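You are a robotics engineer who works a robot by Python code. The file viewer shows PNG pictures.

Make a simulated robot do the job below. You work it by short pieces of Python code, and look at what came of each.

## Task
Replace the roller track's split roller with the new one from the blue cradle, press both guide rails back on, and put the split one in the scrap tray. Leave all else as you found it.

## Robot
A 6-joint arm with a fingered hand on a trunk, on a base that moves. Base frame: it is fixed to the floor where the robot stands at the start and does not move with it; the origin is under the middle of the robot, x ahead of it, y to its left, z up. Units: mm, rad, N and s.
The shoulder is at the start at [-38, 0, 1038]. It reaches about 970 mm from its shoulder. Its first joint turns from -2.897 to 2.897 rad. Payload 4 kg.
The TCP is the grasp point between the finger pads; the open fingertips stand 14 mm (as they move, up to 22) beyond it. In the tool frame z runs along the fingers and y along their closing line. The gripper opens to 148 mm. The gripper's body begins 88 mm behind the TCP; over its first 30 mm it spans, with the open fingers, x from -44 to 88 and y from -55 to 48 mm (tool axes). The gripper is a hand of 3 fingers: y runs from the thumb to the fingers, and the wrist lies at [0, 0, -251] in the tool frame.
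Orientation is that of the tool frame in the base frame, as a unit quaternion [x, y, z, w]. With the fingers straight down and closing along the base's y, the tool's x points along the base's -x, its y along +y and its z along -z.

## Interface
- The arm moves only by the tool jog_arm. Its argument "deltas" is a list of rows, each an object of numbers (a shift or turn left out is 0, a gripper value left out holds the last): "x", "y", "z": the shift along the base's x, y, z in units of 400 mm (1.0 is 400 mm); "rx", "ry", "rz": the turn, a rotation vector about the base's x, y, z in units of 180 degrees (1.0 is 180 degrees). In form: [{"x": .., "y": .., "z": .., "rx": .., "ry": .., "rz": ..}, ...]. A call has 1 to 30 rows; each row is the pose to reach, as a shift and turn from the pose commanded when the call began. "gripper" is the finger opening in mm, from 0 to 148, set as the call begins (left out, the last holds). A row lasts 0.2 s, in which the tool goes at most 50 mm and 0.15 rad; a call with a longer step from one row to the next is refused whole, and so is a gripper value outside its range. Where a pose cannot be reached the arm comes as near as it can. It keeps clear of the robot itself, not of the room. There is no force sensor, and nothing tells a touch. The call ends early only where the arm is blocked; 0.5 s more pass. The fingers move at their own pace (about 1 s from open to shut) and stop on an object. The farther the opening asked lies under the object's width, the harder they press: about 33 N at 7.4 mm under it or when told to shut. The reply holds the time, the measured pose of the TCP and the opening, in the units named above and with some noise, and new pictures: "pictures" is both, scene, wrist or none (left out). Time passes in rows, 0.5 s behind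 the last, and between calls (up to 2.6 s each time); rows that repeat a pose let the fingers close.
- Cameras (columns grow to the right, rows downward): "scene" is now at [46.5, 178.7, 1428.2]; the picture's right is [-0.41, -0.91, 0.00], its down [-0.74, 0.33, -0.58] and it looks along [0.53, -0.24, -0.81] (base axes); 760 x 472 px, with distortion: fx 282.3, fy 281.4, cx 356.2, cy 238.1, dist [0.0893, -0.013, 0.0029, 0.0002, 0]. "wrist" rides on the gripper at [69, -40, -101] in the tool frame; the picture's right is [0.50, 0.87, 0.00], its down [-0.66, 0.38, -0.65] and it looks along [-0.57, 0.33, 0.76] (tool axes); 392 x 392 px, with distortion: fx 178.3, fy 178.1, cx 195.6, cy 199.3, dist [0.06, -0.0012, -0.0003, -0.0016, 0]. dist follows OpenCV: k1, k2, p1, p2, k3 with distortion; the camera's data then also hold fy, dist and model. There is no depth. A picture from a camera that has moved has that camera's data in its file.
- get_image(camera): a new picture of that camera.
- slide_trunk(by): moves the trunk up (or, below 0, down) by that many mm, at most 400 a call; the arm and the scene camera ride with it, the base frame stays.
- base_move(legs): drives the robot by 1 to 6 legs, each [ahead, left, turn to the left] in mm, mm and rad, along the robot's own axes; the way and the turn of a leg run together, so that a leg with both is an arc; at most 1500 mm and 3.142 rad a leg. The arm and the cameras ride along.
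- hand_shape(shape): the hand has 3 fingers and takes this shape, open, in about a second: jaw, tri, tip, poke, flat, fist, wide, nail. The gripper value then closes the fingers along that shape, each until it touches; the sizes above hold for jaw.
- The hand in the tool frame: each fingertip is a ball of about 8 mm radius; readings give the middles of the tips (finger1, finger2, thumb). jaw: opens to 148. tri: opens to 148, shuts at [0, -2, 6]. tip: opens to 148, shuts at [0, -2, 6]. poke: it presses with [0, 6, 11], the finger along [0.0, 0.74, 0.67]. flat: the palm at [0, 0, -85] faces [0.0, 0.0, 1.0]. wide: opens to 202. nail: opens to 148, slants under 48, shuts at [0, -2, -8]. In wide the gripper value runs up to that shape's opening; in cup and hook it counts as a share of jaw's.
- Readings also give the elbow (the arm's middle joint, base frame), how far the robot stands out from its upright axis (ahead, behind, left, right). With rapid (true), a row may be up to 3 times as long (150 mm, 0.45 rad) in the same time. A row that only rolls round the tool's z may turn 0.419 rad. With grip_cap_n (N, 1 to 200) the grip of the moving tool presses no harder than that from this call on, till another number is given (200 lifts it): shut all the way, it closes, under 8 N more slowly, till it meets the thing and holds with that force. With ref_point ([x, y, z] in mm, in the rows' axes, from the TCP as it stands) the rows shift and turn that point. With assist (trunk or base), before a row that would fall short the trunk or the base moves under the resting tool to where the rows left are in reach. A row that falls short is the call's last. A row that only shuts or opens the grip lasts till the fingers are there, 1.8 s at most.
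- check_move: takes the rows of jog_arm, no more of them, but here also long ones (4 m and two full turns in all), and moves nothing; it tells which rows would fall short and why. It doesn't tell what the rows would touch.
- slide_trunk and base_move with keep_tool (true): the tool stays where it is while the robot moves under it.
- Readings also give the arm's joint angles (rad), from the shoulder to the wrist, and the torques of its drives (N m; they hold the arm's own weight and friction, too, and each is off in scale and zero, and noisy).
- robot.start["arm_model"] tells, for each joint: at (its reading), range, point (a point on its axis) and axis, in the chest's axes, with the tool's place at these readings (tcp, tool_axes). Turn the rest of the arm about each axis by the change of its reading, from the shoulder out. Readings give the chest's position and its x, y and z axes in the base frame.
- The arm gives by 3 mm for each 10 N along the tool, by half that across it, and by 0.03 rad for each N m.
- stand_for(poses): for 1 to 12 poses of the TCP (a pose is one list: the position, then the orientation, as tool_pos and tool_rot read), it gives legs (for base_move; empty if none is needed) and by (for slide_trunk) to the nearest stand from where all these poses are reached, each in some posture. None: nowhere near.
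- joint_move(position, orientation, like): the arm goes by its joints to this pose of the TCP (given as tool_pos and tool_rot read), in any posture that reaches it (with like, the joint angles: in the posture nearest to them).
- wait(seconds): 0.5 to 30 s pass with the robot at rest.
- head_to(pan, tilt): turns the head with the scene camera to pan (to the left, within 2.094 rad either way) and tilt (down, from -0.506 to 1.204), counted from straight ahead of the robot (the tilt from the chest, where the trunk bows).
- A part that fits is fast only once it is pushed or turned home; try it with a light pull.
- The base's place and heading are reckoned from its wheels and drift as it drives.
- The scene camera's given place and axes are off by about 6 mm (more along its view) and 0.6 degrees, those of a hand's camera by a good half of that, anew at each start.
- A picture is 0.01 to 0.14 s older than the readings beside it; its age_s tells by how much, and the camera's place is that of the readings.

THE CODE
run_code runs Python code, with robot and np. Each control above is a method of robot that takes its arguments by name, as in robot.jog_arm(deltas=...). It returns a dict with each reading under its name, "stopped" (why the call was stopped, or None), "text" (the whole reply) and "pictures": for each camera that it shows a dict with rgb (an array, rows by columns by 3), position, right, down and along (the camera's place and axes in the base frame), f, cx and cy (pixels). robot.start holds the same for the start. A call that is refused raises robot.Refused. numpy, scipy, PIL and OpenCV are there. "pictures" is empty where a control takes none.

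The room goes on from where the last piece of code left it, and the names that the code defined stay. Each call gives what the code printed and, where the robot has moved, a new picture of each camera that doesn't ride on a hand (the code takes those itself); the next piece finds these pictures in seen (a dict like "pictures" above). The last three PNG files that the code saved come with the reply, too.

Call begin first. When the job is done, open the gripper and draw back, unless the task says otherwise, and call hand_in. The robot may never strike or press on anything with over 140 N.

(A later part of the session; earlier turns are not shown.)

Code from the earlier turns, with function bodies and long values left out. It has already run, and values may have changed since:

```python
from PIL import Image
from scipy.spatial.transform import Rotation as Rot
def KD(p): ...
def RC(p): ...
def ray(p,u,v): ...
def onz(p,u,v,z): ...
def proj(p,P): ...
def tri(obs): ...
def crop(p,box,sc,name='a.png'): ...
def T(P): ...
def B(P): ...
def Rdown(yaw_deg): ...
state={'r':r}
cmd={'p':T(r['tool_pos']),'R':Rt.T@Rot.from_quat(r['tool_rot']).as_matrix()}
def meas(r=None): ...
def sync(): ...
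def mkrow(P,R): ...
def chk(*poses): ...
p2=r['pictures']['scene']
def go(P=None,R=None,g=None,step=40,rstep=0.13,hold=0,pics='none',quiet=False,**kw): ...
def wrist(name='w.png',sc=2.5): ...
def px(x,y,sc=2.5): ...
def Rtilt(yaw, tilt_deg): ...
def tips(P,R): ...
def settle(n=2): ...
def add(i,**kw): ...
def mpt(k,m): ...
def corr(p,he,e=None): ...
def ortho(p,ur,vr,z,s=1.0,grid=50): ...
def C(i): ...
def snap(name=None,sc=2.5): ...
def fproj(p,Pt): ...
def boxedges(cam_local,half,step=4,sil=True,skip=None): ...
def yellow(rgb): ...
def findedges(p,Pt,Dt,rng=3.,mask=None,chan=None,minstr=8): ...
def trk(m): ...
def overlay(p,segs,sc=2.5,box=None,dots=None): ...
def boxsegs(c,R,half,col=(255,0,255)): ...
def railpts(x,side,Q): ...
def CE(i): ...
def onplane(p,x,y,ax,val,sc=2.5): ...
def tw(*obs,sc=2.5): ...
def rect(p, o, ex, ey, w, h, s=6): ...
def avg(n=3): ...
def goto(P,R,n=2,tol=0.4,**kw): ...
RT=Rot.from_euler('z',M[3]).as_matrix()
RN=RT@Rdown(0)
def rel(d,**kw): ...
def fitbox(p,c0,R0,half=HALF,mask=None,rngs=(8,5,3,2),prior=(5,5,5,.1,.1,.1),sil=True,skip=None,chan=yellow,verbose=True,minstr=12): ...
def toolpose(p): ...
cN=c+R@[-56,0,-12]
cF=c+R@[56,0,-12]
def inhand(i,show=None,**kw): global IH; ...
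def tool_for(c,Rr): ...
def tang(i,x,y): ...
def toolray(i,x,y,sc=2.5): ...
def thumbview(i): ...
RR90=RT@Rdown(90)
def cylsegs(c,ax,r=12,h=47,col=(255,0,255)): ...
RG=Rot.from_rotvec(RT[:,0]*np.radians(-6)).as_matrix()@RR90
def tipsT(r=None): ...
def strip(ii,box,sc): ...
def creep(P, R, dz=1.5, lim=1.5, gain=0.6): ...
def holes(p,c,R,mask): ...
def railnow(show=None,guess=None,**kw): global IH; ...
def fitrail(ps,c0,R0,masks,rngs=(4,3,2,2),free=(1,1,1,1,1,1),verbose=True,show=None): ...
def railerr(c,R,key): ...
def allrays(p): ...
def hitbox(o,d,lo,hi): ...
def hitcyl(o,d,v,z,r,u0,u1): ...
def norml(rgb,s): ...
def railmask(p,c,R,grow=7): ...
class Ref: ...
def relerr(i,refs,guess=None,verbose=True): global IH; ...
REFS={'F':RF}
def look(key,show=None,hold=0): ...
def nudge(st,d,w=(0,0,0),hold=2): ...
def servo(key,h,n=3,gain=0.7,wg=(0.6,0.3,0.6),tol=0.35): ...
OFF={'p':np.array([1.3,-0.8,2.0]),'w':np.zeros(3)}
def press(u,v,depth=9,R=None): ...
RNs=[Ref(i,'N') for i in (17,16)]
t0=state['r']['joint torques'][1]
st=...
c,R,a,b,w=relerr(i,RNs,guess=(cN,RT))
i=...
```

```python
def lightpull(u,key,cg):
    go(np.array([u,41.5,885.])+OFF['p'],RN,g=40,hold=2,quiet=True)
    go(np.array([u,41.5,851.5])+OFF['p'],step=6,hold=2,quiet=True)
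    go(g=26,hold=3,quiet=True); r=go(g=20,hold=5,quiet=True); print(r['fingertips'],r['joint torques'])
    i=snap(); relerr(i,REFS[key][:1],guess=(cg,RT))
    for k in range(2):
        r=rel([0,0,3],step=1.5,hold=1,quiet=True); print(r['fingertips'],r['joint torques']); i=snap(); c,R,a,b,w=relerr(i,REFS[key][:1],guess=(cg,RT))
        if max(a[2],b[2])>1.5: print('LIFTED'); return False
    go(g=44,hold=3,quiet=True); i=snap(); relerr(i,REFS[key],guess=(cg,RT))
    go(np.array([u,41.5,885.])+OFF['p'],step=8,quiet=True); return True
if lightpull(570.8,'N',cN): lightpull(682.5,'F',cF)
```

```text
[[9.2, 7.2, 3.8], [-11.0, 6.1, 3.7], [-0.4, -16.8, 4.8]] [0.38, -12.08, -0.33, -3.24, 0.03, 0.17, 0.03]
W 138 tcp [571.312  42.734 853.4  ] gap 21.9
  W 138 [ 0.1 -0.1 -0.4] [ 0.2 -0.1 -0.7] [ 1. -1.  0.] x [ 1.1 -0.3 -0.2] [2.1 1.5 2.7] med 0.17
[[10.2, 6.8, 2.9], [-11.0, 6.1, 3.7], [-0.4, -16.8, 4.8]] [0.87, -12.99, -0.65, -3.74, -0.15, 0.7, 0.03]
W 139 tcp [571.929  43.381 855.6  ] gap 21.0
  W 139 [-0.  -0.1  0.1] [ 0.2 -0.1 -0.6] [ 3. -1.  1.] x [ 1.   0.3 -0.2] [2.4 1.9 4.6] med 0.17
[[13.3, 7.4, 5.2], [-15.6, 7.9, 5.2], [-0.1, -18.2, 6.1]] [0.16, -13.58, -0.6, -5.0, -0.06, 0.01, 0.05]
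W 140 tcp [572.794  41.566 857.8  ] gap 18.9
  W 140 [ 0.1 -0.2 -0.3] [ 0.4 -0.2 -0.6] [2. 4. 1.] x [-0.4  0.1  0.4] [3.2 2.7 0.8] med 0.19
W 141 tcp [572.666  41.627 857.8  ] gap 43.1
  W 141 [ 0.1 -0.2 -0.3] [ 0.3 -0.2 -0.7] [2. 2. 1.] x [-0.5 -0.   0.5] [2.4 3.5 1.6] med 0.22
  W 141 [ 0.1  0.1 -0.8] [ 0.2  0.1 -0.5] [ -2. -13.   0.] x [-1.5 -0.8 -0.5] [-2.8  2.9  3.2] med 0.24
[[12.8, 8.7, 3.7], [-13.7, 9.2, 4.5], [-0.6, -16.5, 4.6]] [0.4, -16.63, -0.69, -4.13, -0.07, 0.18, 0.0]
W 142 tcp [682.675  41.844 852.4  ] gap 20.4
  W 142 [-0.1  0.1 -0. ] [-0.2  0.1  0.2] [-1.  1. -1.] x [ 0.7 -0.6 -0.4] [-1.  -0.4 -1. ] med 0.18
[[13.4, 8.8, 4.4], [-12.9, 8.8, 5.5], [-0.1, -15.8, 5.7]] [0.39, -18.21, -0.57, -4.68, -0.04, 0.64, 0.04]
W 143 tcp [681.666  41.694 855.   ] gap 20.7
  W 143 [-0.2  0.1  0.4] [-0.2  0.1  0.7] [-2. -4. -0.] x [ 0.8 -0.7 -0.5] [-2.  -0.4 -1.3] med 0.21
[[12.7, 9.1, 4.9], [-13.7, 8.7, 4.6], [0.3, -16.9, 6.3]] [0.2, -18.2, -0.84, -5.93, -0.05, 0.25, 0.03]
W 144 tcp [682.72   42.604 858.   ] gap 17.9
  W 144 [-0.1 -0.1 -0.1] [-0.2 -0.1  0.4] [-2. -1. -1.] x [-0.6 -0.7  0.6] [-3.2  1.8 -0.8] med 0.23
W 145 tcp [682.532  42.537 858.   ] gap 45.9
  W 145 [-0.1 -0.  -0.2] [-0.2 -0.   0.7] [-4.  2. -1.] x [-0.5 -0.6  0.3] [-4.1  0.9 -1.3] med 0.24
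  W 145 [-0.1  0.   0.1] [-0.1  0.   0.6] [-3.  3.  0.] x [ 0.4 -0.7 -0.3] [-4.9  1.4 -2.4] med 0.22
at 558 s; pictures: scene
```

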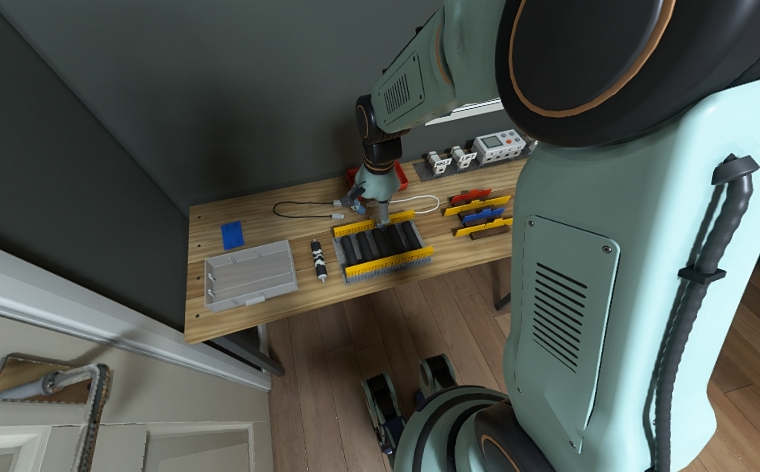

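```python
def press2(u,v):
    go(np.array([u,v,885.])+OFF['p'],RN,g=0,hold=4,quiet=True)
    go(np.array([u,v,871.])+OFF['p'],step=5,hold=1,quiet=True); t0=state['r']['joint torques'][1]
    r=go([cmd['p'][0],cmd['p'][1],860.],step=1.5,hold=2,quiet=True); print(meas()[0],'F~%.0f'%((r['joint torques'][1]-t0)/(np.hypot(u-213,v)/1000)),r['fingertips'])
    go(np.array([u,v,885.])+OFF['p'],step=4,quiet=True)
for u,v in((677.8,129.6),(677.8,-46.4),(565.8,-46.6),(565.8,129.4)): press2(u,v)
go([635,205,900],RR90,g=50,hold=3,quiet=True); i1=snap('a.png')
go([650,190,900],Rdown(50),g=50,hold=3,quiet=True); i2=snap('b.png')
```

```text
[676.905 129.455 867.3  ] F~18 [[6.2, 4.3, 1.5], [-2.8, 5.8, 5.0], [-0.3, -2.4, 3.7]]
[676.171 -47.096 867.2  ] F~21 [[7.2, 3.5, 0.8], [-3.3, 6.0, 3.4], [-0.3, -2.4, 3.7]]
[565.858 -46.467 867.2  ] F~21 [[6.9, 3.4, 0.7], [-3.6, 7.6, 3.9], [-0.3, -2.4, 3.7]]
[566.163 129.505 867.4  ] F~19 [[6.9, 3.4, 0.7], [-3.3, 7.3, 3.7], [-0.3, -2.4, 3.7]]
W 146 tcp [634.585 205.525 899.   ] gap 49.7
W 147 tcp [648.476 191.709 898.4  ] gap 49.7
at 592 s; pictures: scene, a.png, b.png
```

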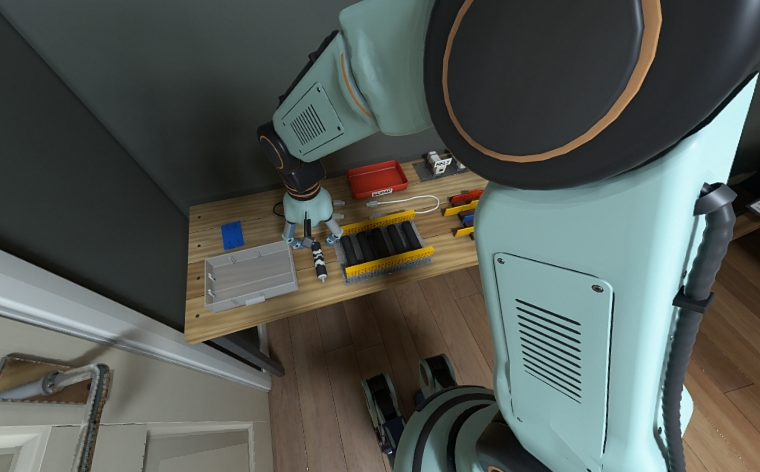

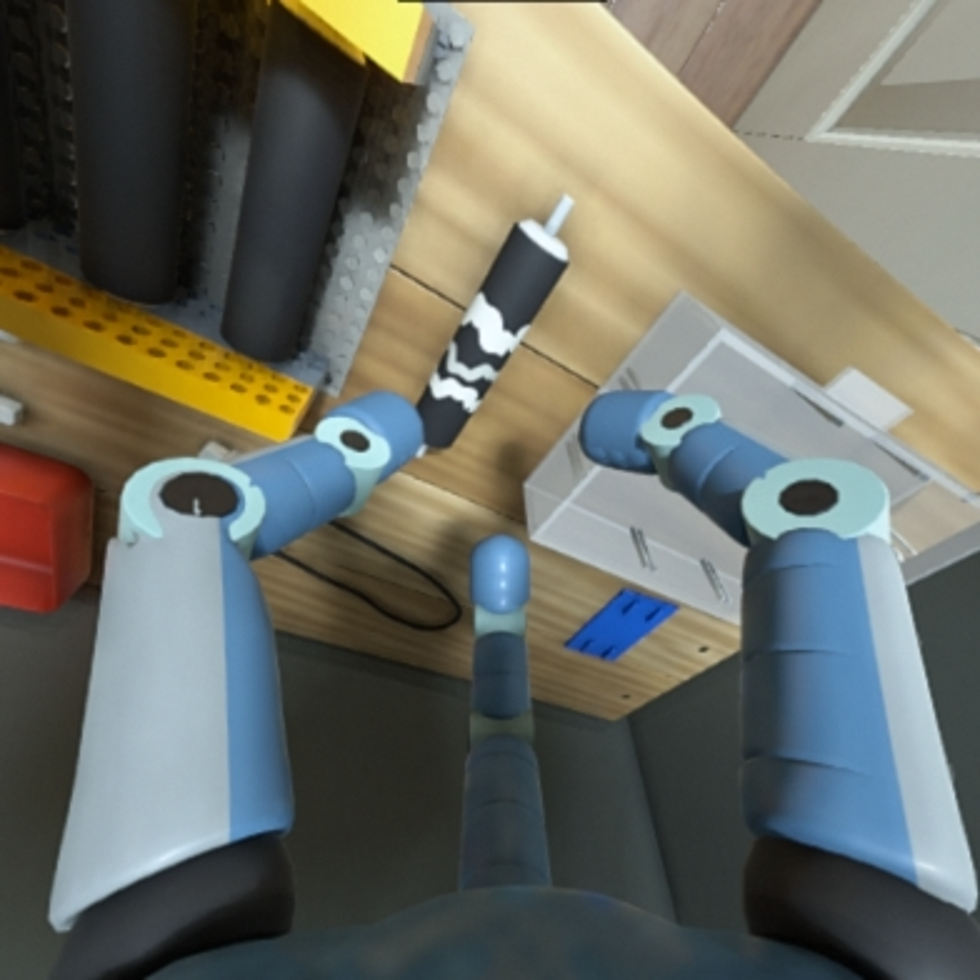

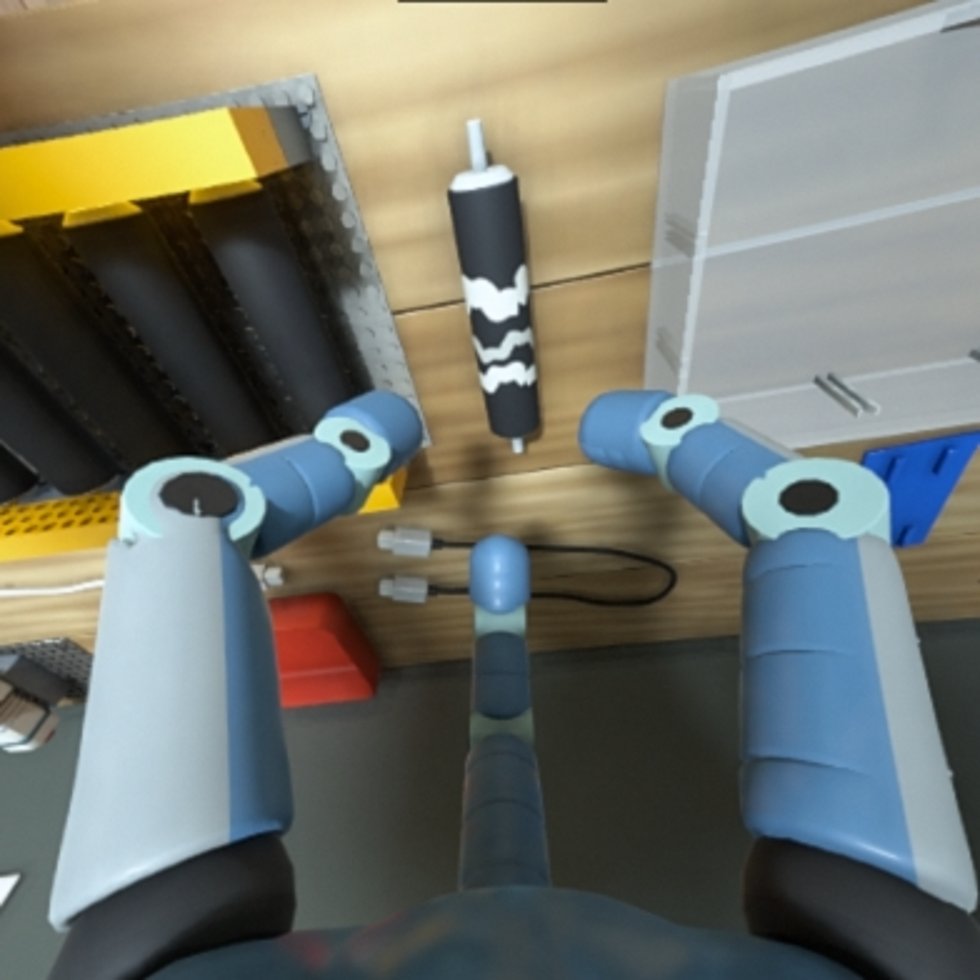

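```python
a=onplane(C(146),569,198,2,811);a2=onplane(C(147),474,121,2,811);b=onplane(C(147),518,450,2,811);print(a,a2,b)
a=(a+a2)/2; cS=(a+b)/2; yaw=np.arctan2(*(b-a)[[1,0]]); print(cS,yaw)
for nm,i,xy,z in [('tray front-left bottom',6,(515,492),800),('front-right bottom',6,(277,492),800),('back rim L',6,(517,613),828),('back rim R',6,(303,615),828),('front rim L',6,(522,522),828),('front rim R',6,(260,524),828),('floor back',6,(400,586),802),('table back edge',6,(650,592),799)]: print(nm,onplane(CE(i),*xy,2,z))
print('corner',tw((9,424,594),(8,677,497)),tw((9,424,594),(3,425,757)))
RZ=Rot.from_euler('z',yaw).as_matrix(); RG3=RZ@RT.T@RG
P=cS-RG3@np.array([0,-6.2,5.8]); print(P)
go(P+OFF['p']+[0,0,60],RG3,g=48,hold=1,quiet=True); go(P+OFF['p']+[0,0,10],step=10,hold=1); go(P+OFF['p'],step=3,hold=2); print(tipsT())
go(g=40,hold=3,quiet=True);go(g=32,hold=3,quiet=True);r=go(g=24,hold=4); print(r['fingertips'])
r=rel([0,0,14],step=2,hold=1); print('   ',r['fingertips']); i=snap('a.png')
```

```text
[572.652 198.224 811.   ] [572.954 198.178 811.   ] [695.098 195.827 811.   ]
[633.95  197.014 811.   ] -0.019414750451853268
tray front-left bottom [797.844  57.491 800.   ]
front-right bottom [797.444 -97.834 800.   ]
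back rim L [894.262  61.518 828.   ]
back rim R [893.799 -98.071 828.   ]
front rim L [798.526  60.408 828.   ]
front rim R [799.217 -98.686 828.   ]
floor back [894.145 -30.467 802.   ]
table back edge [906.942 173.097 799.   ]
corner (array([906.036, 528.719, 769.622]), [11.5, 11.5]) (array([892.154, 502.383, 803.224]), [4.8, 4.8])
[634.082 203.785 816.12 ]
t 594.9 pos [631.392 204.059 827.7  ] err [-3.989  1.074 -0.42 ] rerr [0.003, -0.0, -0.0] gap 48.0 tq [-0.83, -18.31, -0.22, -4.67, -0.21, -0.03, 0.05]
t 596.3 pos [632.763 204.976 816.2  ] err [-2.619  1.991 -1.92 ] rerr [0.003, -0.0, 0.002] gap 48.3 tq [-0.31, -17.86, -0.55, -4.68, -0.09, 0.15, -0.05]
[[606.7, 220.0, 808.3], [660.7, 220.3, 808.3], [631.9, 172.6, 813.3]]
t 601.0 pos [632.797 204.882 815.7  ] err [-2.585  1.897 -2.42 ] rerr [0.001, -0.001, 0.002] gap 28.9 tq [-0.94, -18.53, -1.04, -4.99, -0.08, 0.04, -0.02]
[[4.6, 10.2, 0.3], [-4.6, 10.2, -1.4], [0.0, -23.9, 5.1]]
t 602.8 pos [632.838 204.472 830.8  ] err [-2.544  1.487 -1.32 ] rerr [0.001, -0.001, 0.002] gap 27.8 tq [-0.49, -17.52, -0.69, -4.82, -0.1, 0.05, -0.1]
    [[6.2, 10.1, 0.6], [-5.5, 9.9, 0.1], [0.5, -22.6, 5.5]]
W 148 tcp [632.932 204.506 830.8  ] gap 27.8
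at 604 s; pictures: scene, a.png
```

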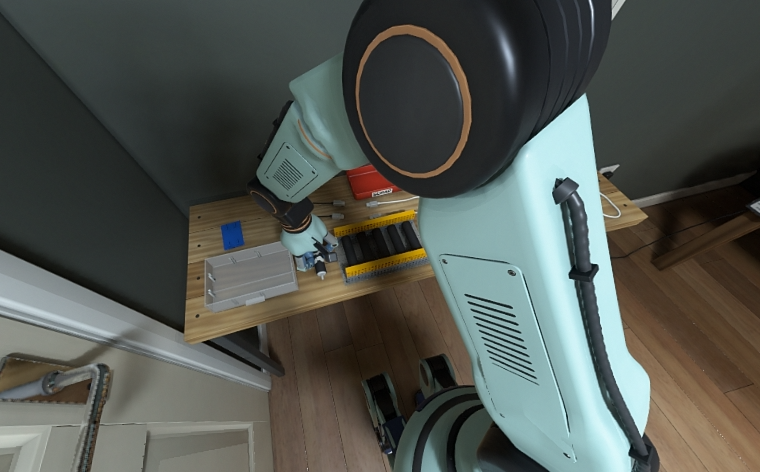

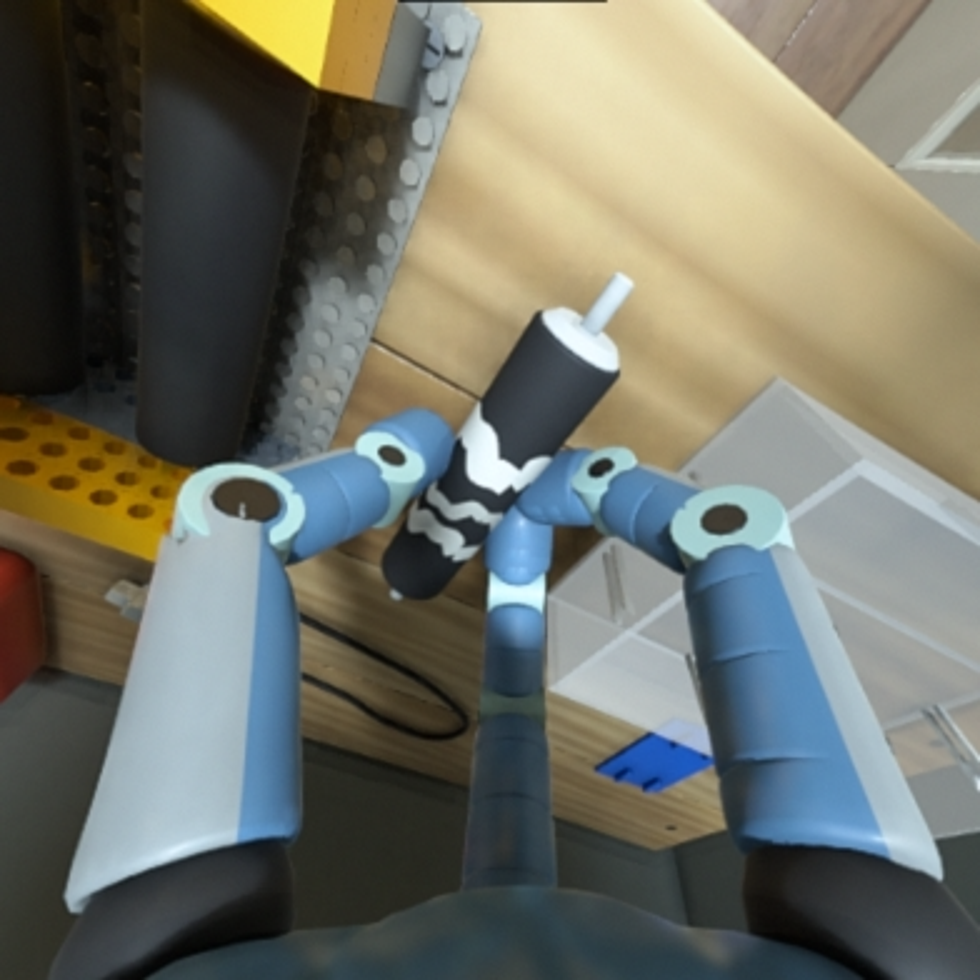

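```python
RS=Rot.from_rotvec([0,np.radians(-7),0]).as_matrix()@Rdown(0); print(RS[:,2])
PS=np.array([848,-19,813.])-RS@np.array([-1,-6,5.5]); print(PS)
rel([0,0,75],step=10,quiet=True)
print(chk((np.array([780,0,910.]),RS),(PS+[0,0,60],RS),(PS,RS)))
go([780,0,910],RS,step=20,rstep=0.09,quiet=True)
go(PS+OFF['p']+[0,0,50],step=12,hold=2)
i=snap()
tray=np.array([[798,60,828],[894,60,828],[894,-98,828],[798,-98,828.]])
overlay(C(i),[(tray[k],tray[(k+1)%4],(0,255,255)) for k in range(4)]+cylsegs(np.array([848,-19,813.]),[0,1,0],11)).save('a.png')
```

```text
[ 0.122  0.    -0.993]
[853.285 -18.    819.19 ]
every row is in reach
fingertips at the last pose, as now bent (base frame): [[806.0, -301.0, 819.0], [802.0, -313.0, 819.0], [774.0, -296.0, 809.0]]
t 611.7 pos [852.615 -17.372 869.6  ] err [-1.97   1.428 -1.59 ] rerr [-0.001, -0.004, 0.005] gap 27.8 tq [0.74, -23.1, -0.58, -6.37, -0.06, -0.31, 0.03]
W 149 tcp [852.581 -17.278 869.6  ] gap 27.8
at 612 s; pictures: scene, a.png
```

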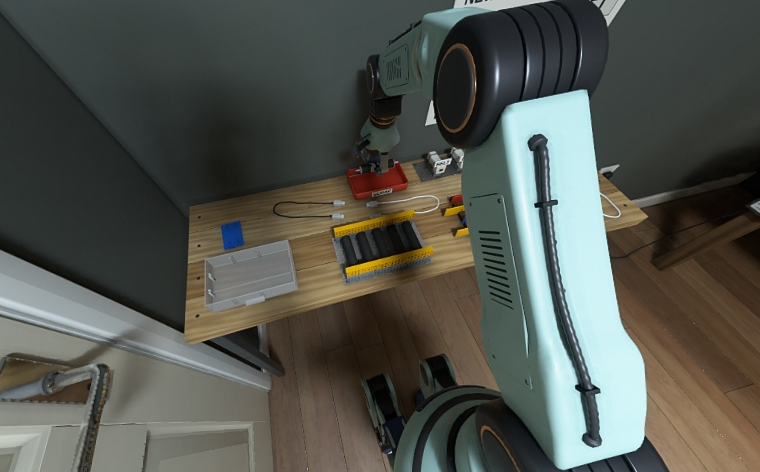

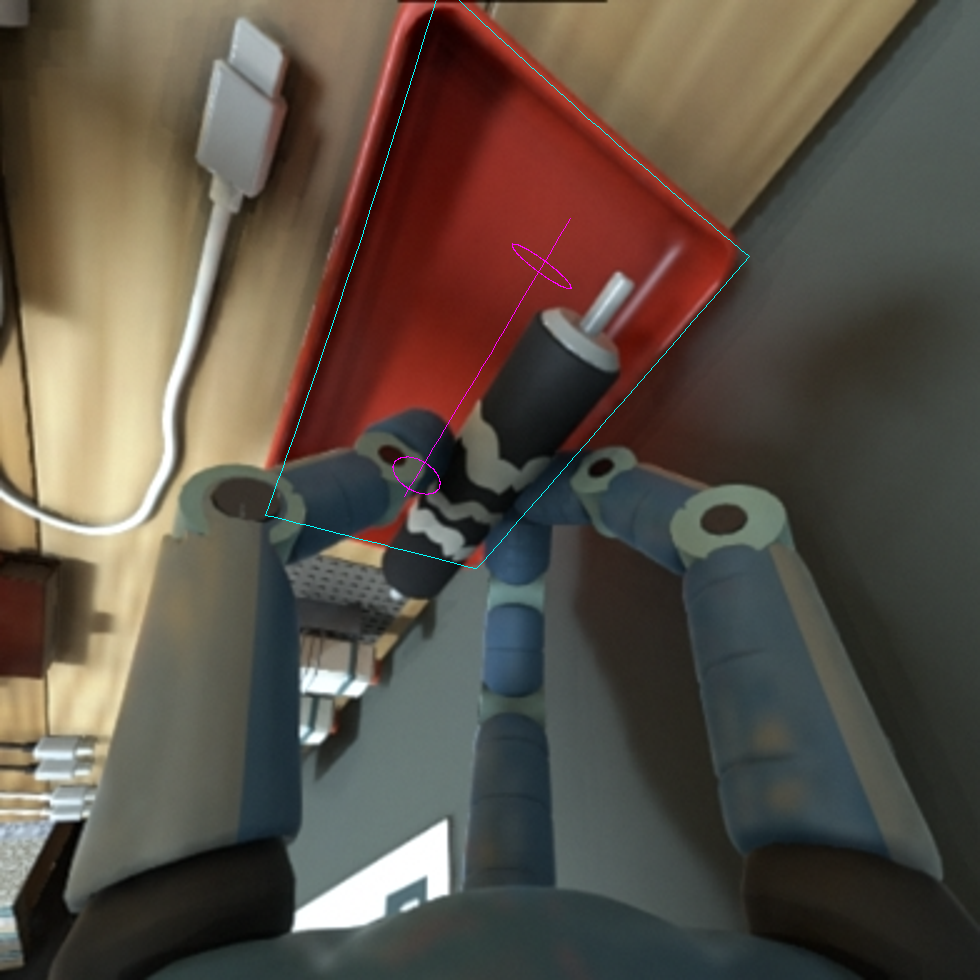

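```python
go(PS+OFF['p']+[0,0,9],step=6,hold=1); t0=np.mean([go(quiet=True)['joint torques'][1] for _ in range(3)])
for k in range(8):
    r=rel([0,0,-1.6],step=1,hold=1)
    if r['joint torques'][1]-t0>1.8: break
i=snap('a.png')
r=rel([0,0,1.0],g=44,hold=6); print(r['fingertips'])
rel([0,0,25],step=3,quiet=True); rel([-15,0,45],step=10,hold=2,quiet=True); i=snap('b.png')
```

```text
t 614.2 pos [852.867 -18.663 829.3  ] err [-1.718  0.137 -0.89 ] rerr [-0.001, -0.004, 0.005] gap 27.8 tq [1.13, -23.36, -0.81, -6.44, -0.04, -0.28, -0.01]
t 615.8 pos [853.289 -17.768 829.5  ] err [-1.296  1.032  0.91 ] rerr [-0.002, -0.006, 0.005] gap 27.8 tq [0.83, -23.73, -0.35, -6.09, -0.07, -0.21, -0.05]
t 616.5 pos [852.386 -17.029 826.4  ] err [-2.199  1.771 -0.59 ] rerr [-0.002, -0.006, 0.005] gap 27.8 tq [1.01, -23.17, -0.78, -6.79, -0.01, -0.16, 0.02]
t 617.2 pos [851.776 -17.993 825.7  ] err [-2.809  0.807  0.31 ] rerr [-0.002, -0.006, 0.005] gap 27.8 tq [0.68, -23.13, -0.39, -6.92, -0.11, -0.26, 0.01]
t 617.9 pos [852.012 -18.651 823.3  ] err [-2.573  0.149 -0.49 ] rerr [-0.002, -0.006, 0.005] gap 27.8 tq [0.94, -23.49, -0.54, -6.09, -0.02, -0.22, 0.02]
t 618.6 pos [853.349 -17.64  821.4  ] err [-1.236  1.16  -0.79 ] rerr [-0.001, -0.004, 0.005] gap 27.8 tq [1.17, -22.7, -0.43, -6.01, -0.02, -0.11, 0.0]
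t 619.3 pos [853.108 -18.151 821.2  ] err [-1.477  0.649  0.61 ] rerr [-0.001, -0.004, 0.005] gap 27.9 tq [0.42, -20.98, -0.55, -5.52, -0.01, -0.04, 0.08]
W 150 tcp [853.108 -18.151 821.2  ] gap 27.9
t 621.9 pos [851.29  -17.529 822.   ] err [-3.295  1.271  0.41 ] rerr [-0.002, -0.002, 0.005] gap 46.4 tq [0.83, -20.4, -0.48, -5.16, -0.09, -0.08, 0.0]
[[25.5, 15.0, 5.8], [-26.1, 15.3, 5.9], [0.5, -33.6, 6.0]]
W 151 tcp [837.752 -18.888 890.   ] gap 44.3
at 626 s; pictures: scene, a.png, b.png
```

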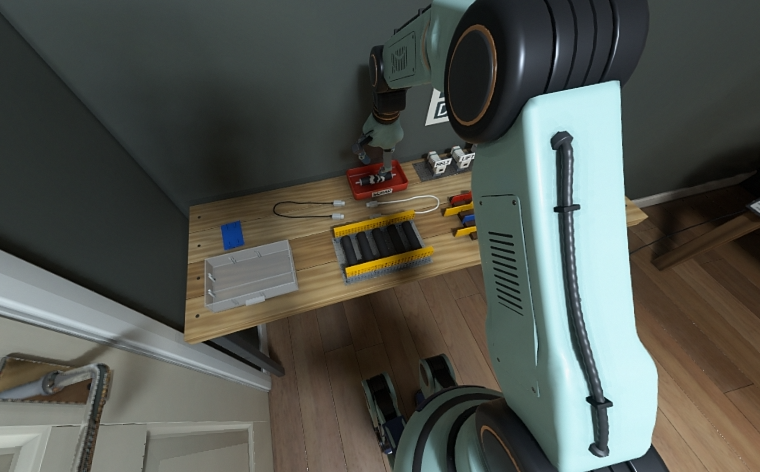

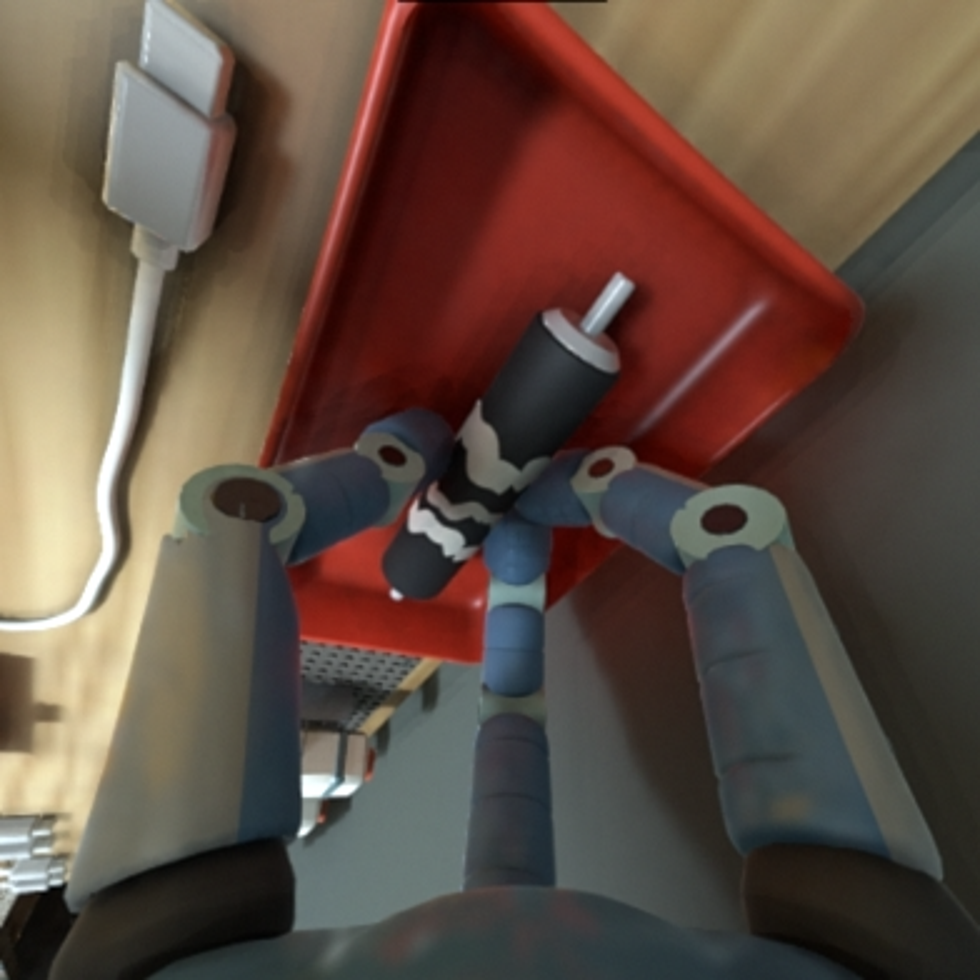

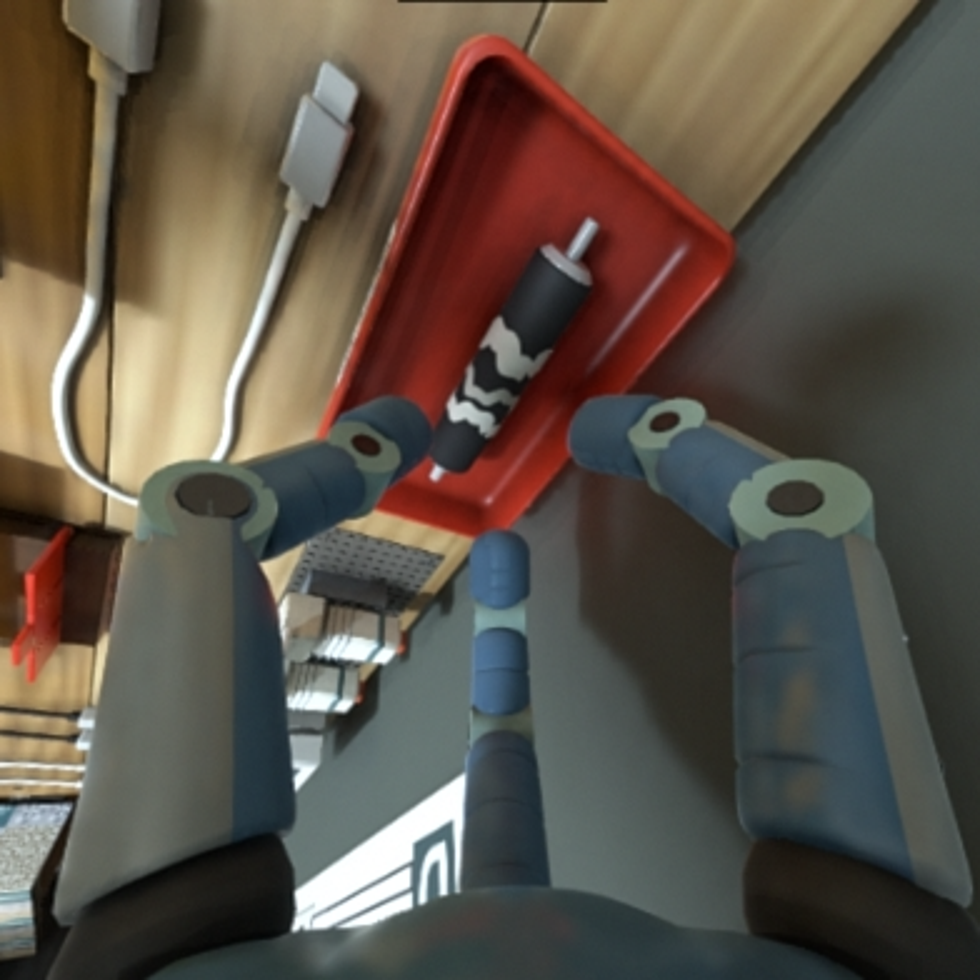

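```python
go([700,20,945],Rdown(30),step=25,quiet=True)
go([620,40,940],Rdown(60),g=148,quiet=True)
go([590,40,920],Rtilt(60,20),hold=3,quiet=True); i=snap('b.png')
Image.fromarray(np.vstack([rect(CE(4),[560.2,160,860],[0,-1,0],[0,0,-1],240,60,7),rect(C(i),[560.2,160,860],[0,-1,0],[0,0,-1],240,60,7)])).save('a.png')
go([580,-100,1000],Rdown(60),quiet=True); go([420,-370,990],Rdown(90),hold=2,quiet=True)
r=robot.head_to(pan=0,tilt=0.9); pe=r['pictures']['scene']
Image.fromarray(np.vstack([np.array(Image.fromarray(q['rgb']).crop((220,185,760,350)).resize((1620,495),Image.BICUBIC)) for q in (p2,pe)])).save('c.png')
print(r['text'])
```

```text
W 152 tcp [589.752  41.391 918.4  ] gap 146.3
time: 636.4
tool_pos: [269.3, -488.6, 988.8]
tool_rot: [0.171, 0.985, 0.002, -0.001]
finger_gap: 146.3
shape: jaw
fingertips: [[71.1, 41.6, 5.9], [-71.2, 41.1, 6.4], [0.0, -81.8, 5.1]]
joint angles: [1.176, 0.131, 0.0, 1.941, 0.201, 1.011, -2.833]
joint torques: [2.84, -12.97, -0.5, -6.85, -0.04, -0.09, 0.0]
elbow: [275.8, -175.3, 1392.5]
trunk travel left (down, up): [-189.0, 128.0]
robot x, y, heading: [236.6, -79.8, -0.329]
stands out: [260.0, 311.0, 335.0, 467.0]
chest position: [176.5, -58.6, 1043.8]
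chest axes: [[0.9309, -0.3163, -0.1827], [0.3217, 0.9468, 0.0], [0.173, -0.0588, 0.9832]]
head pan, tilt: [-0.002, 0.901]
at 636 s; pictures: scene, b.png, a.png, c.png
```

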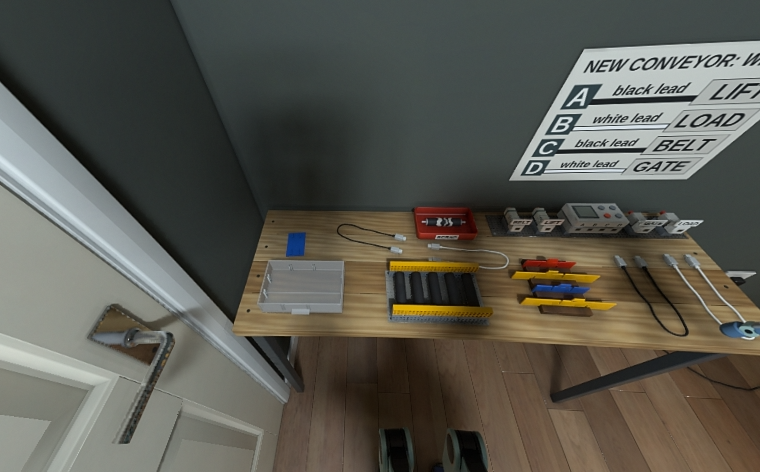

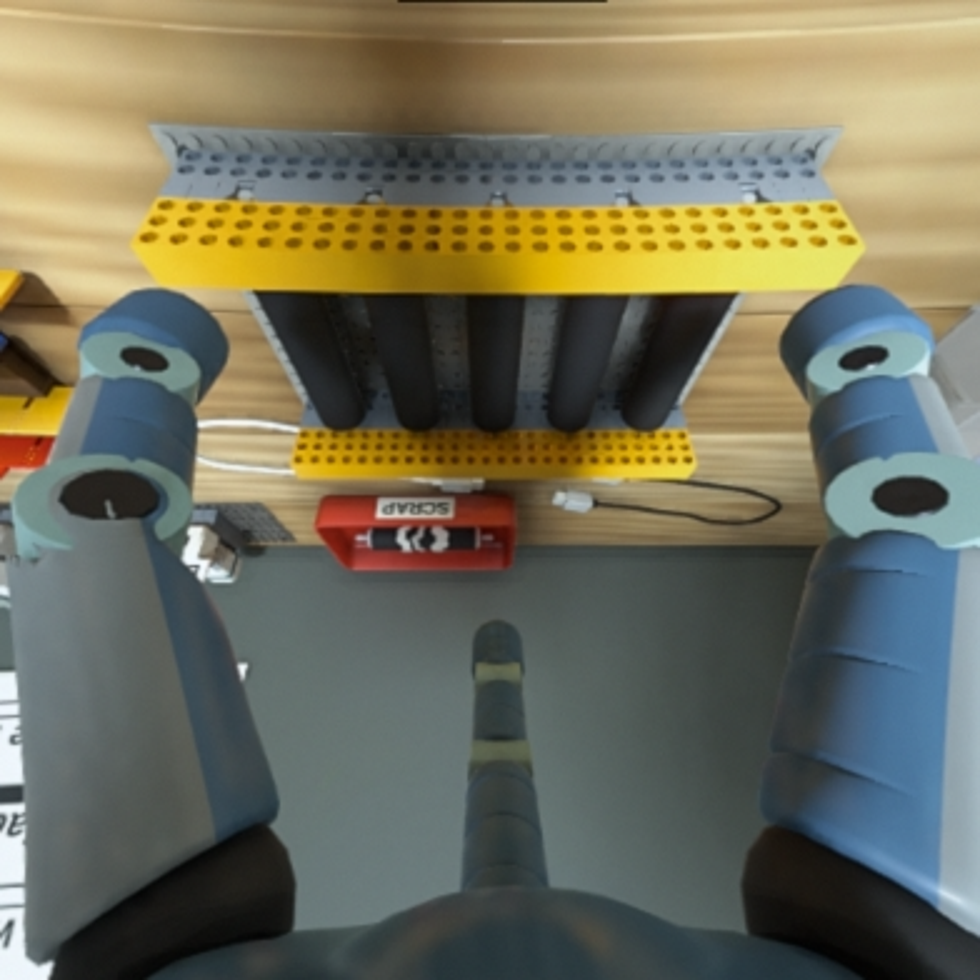

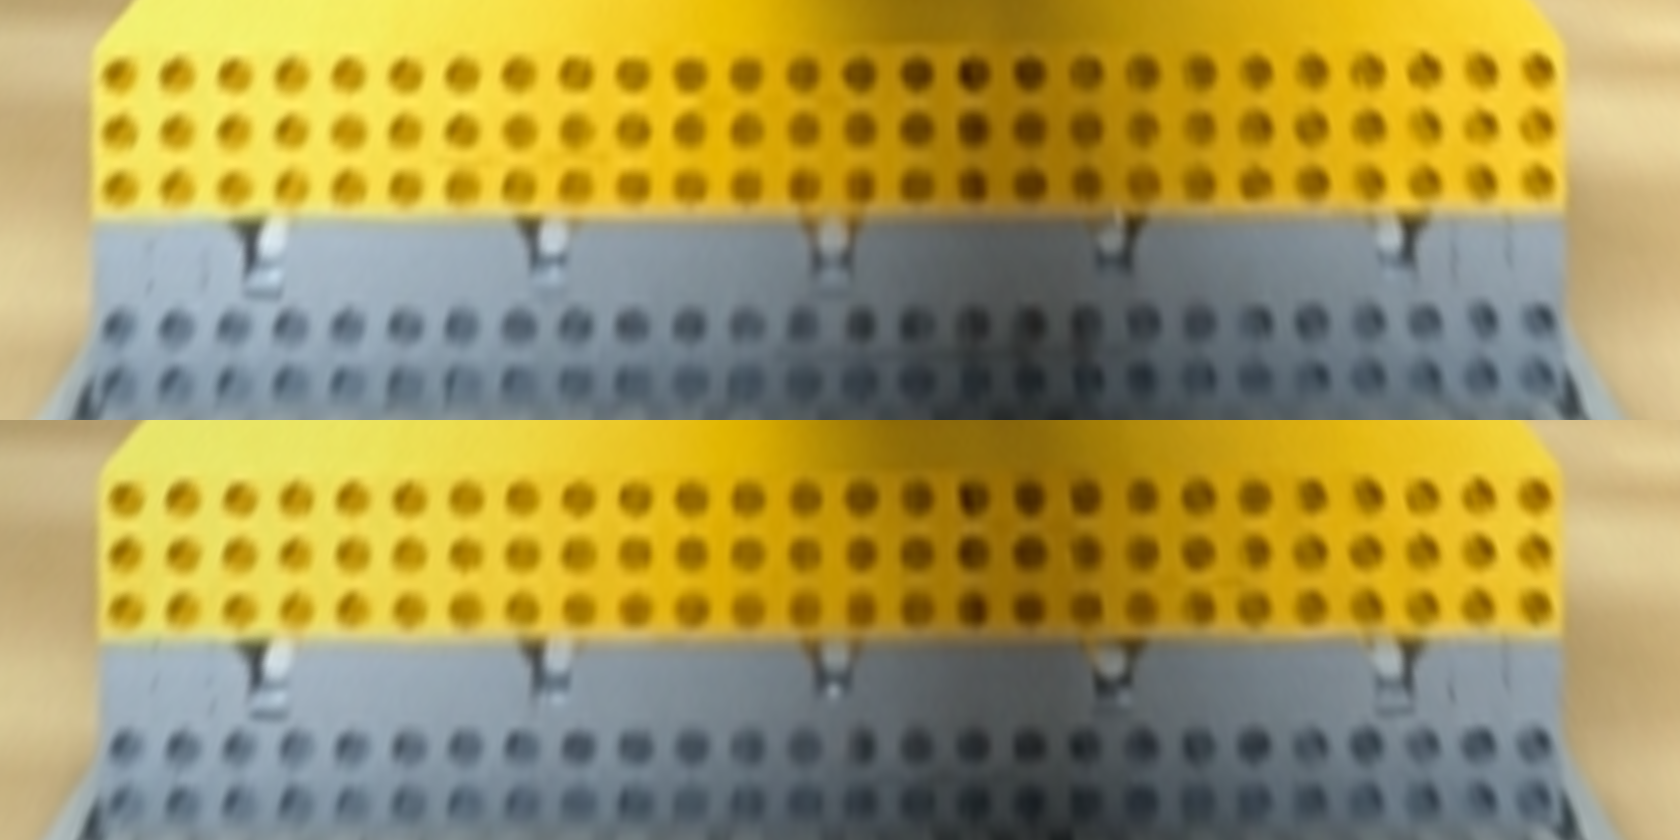

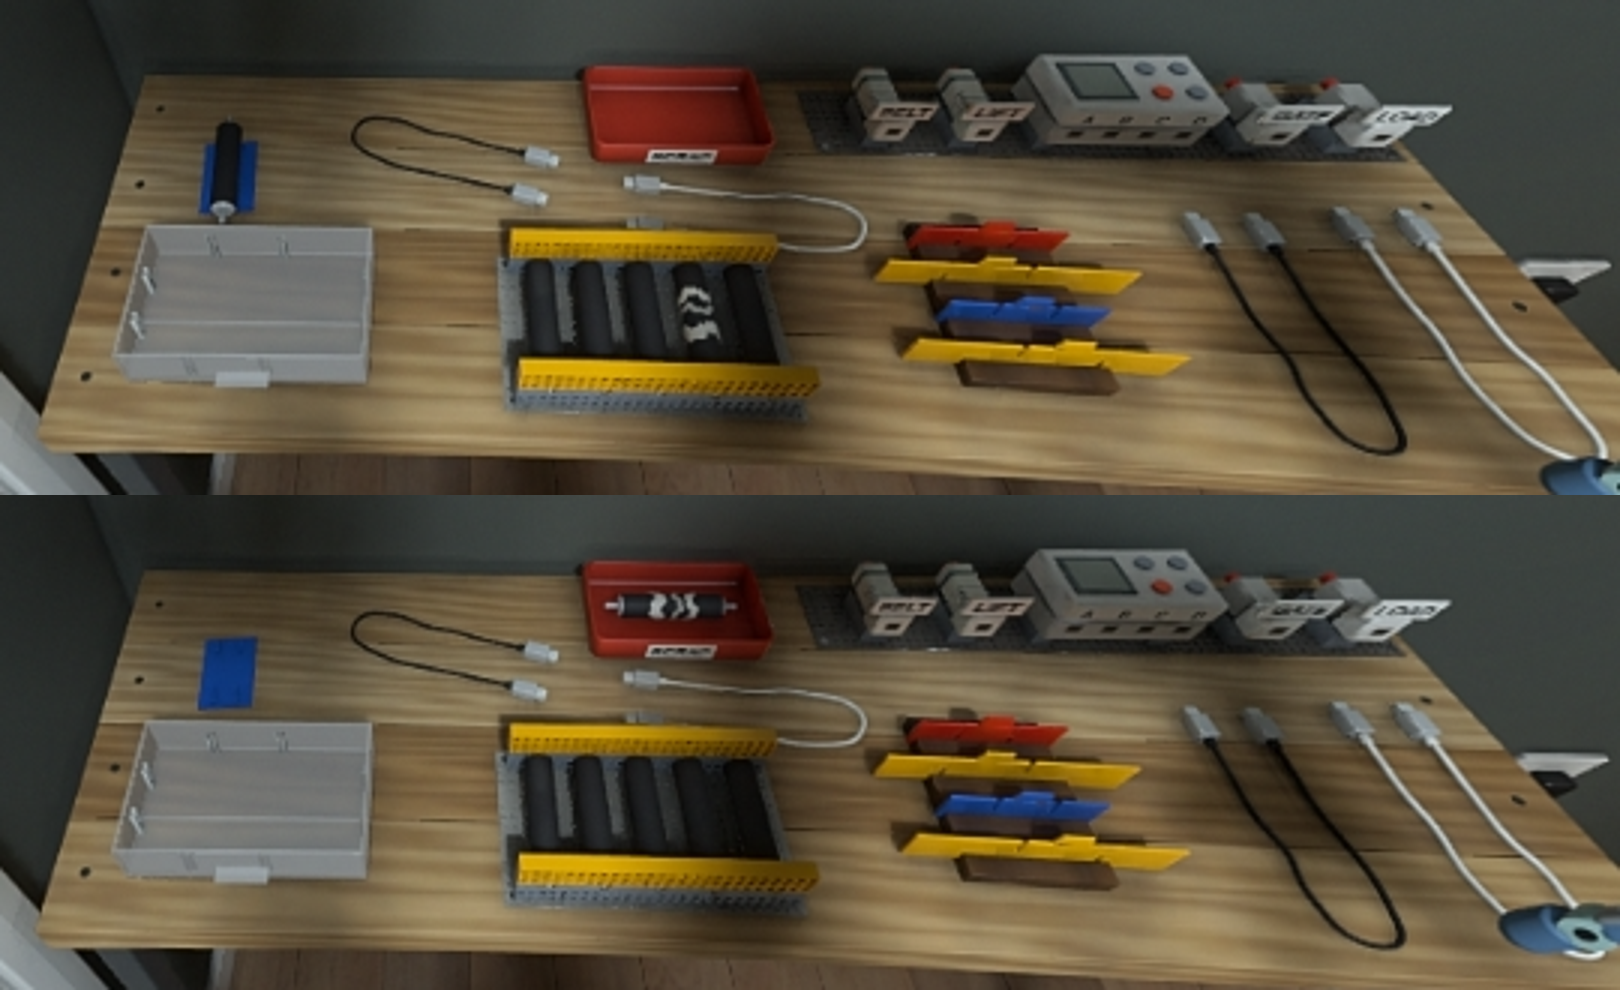

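Request:
hand_in()

```text
Handed in.
```

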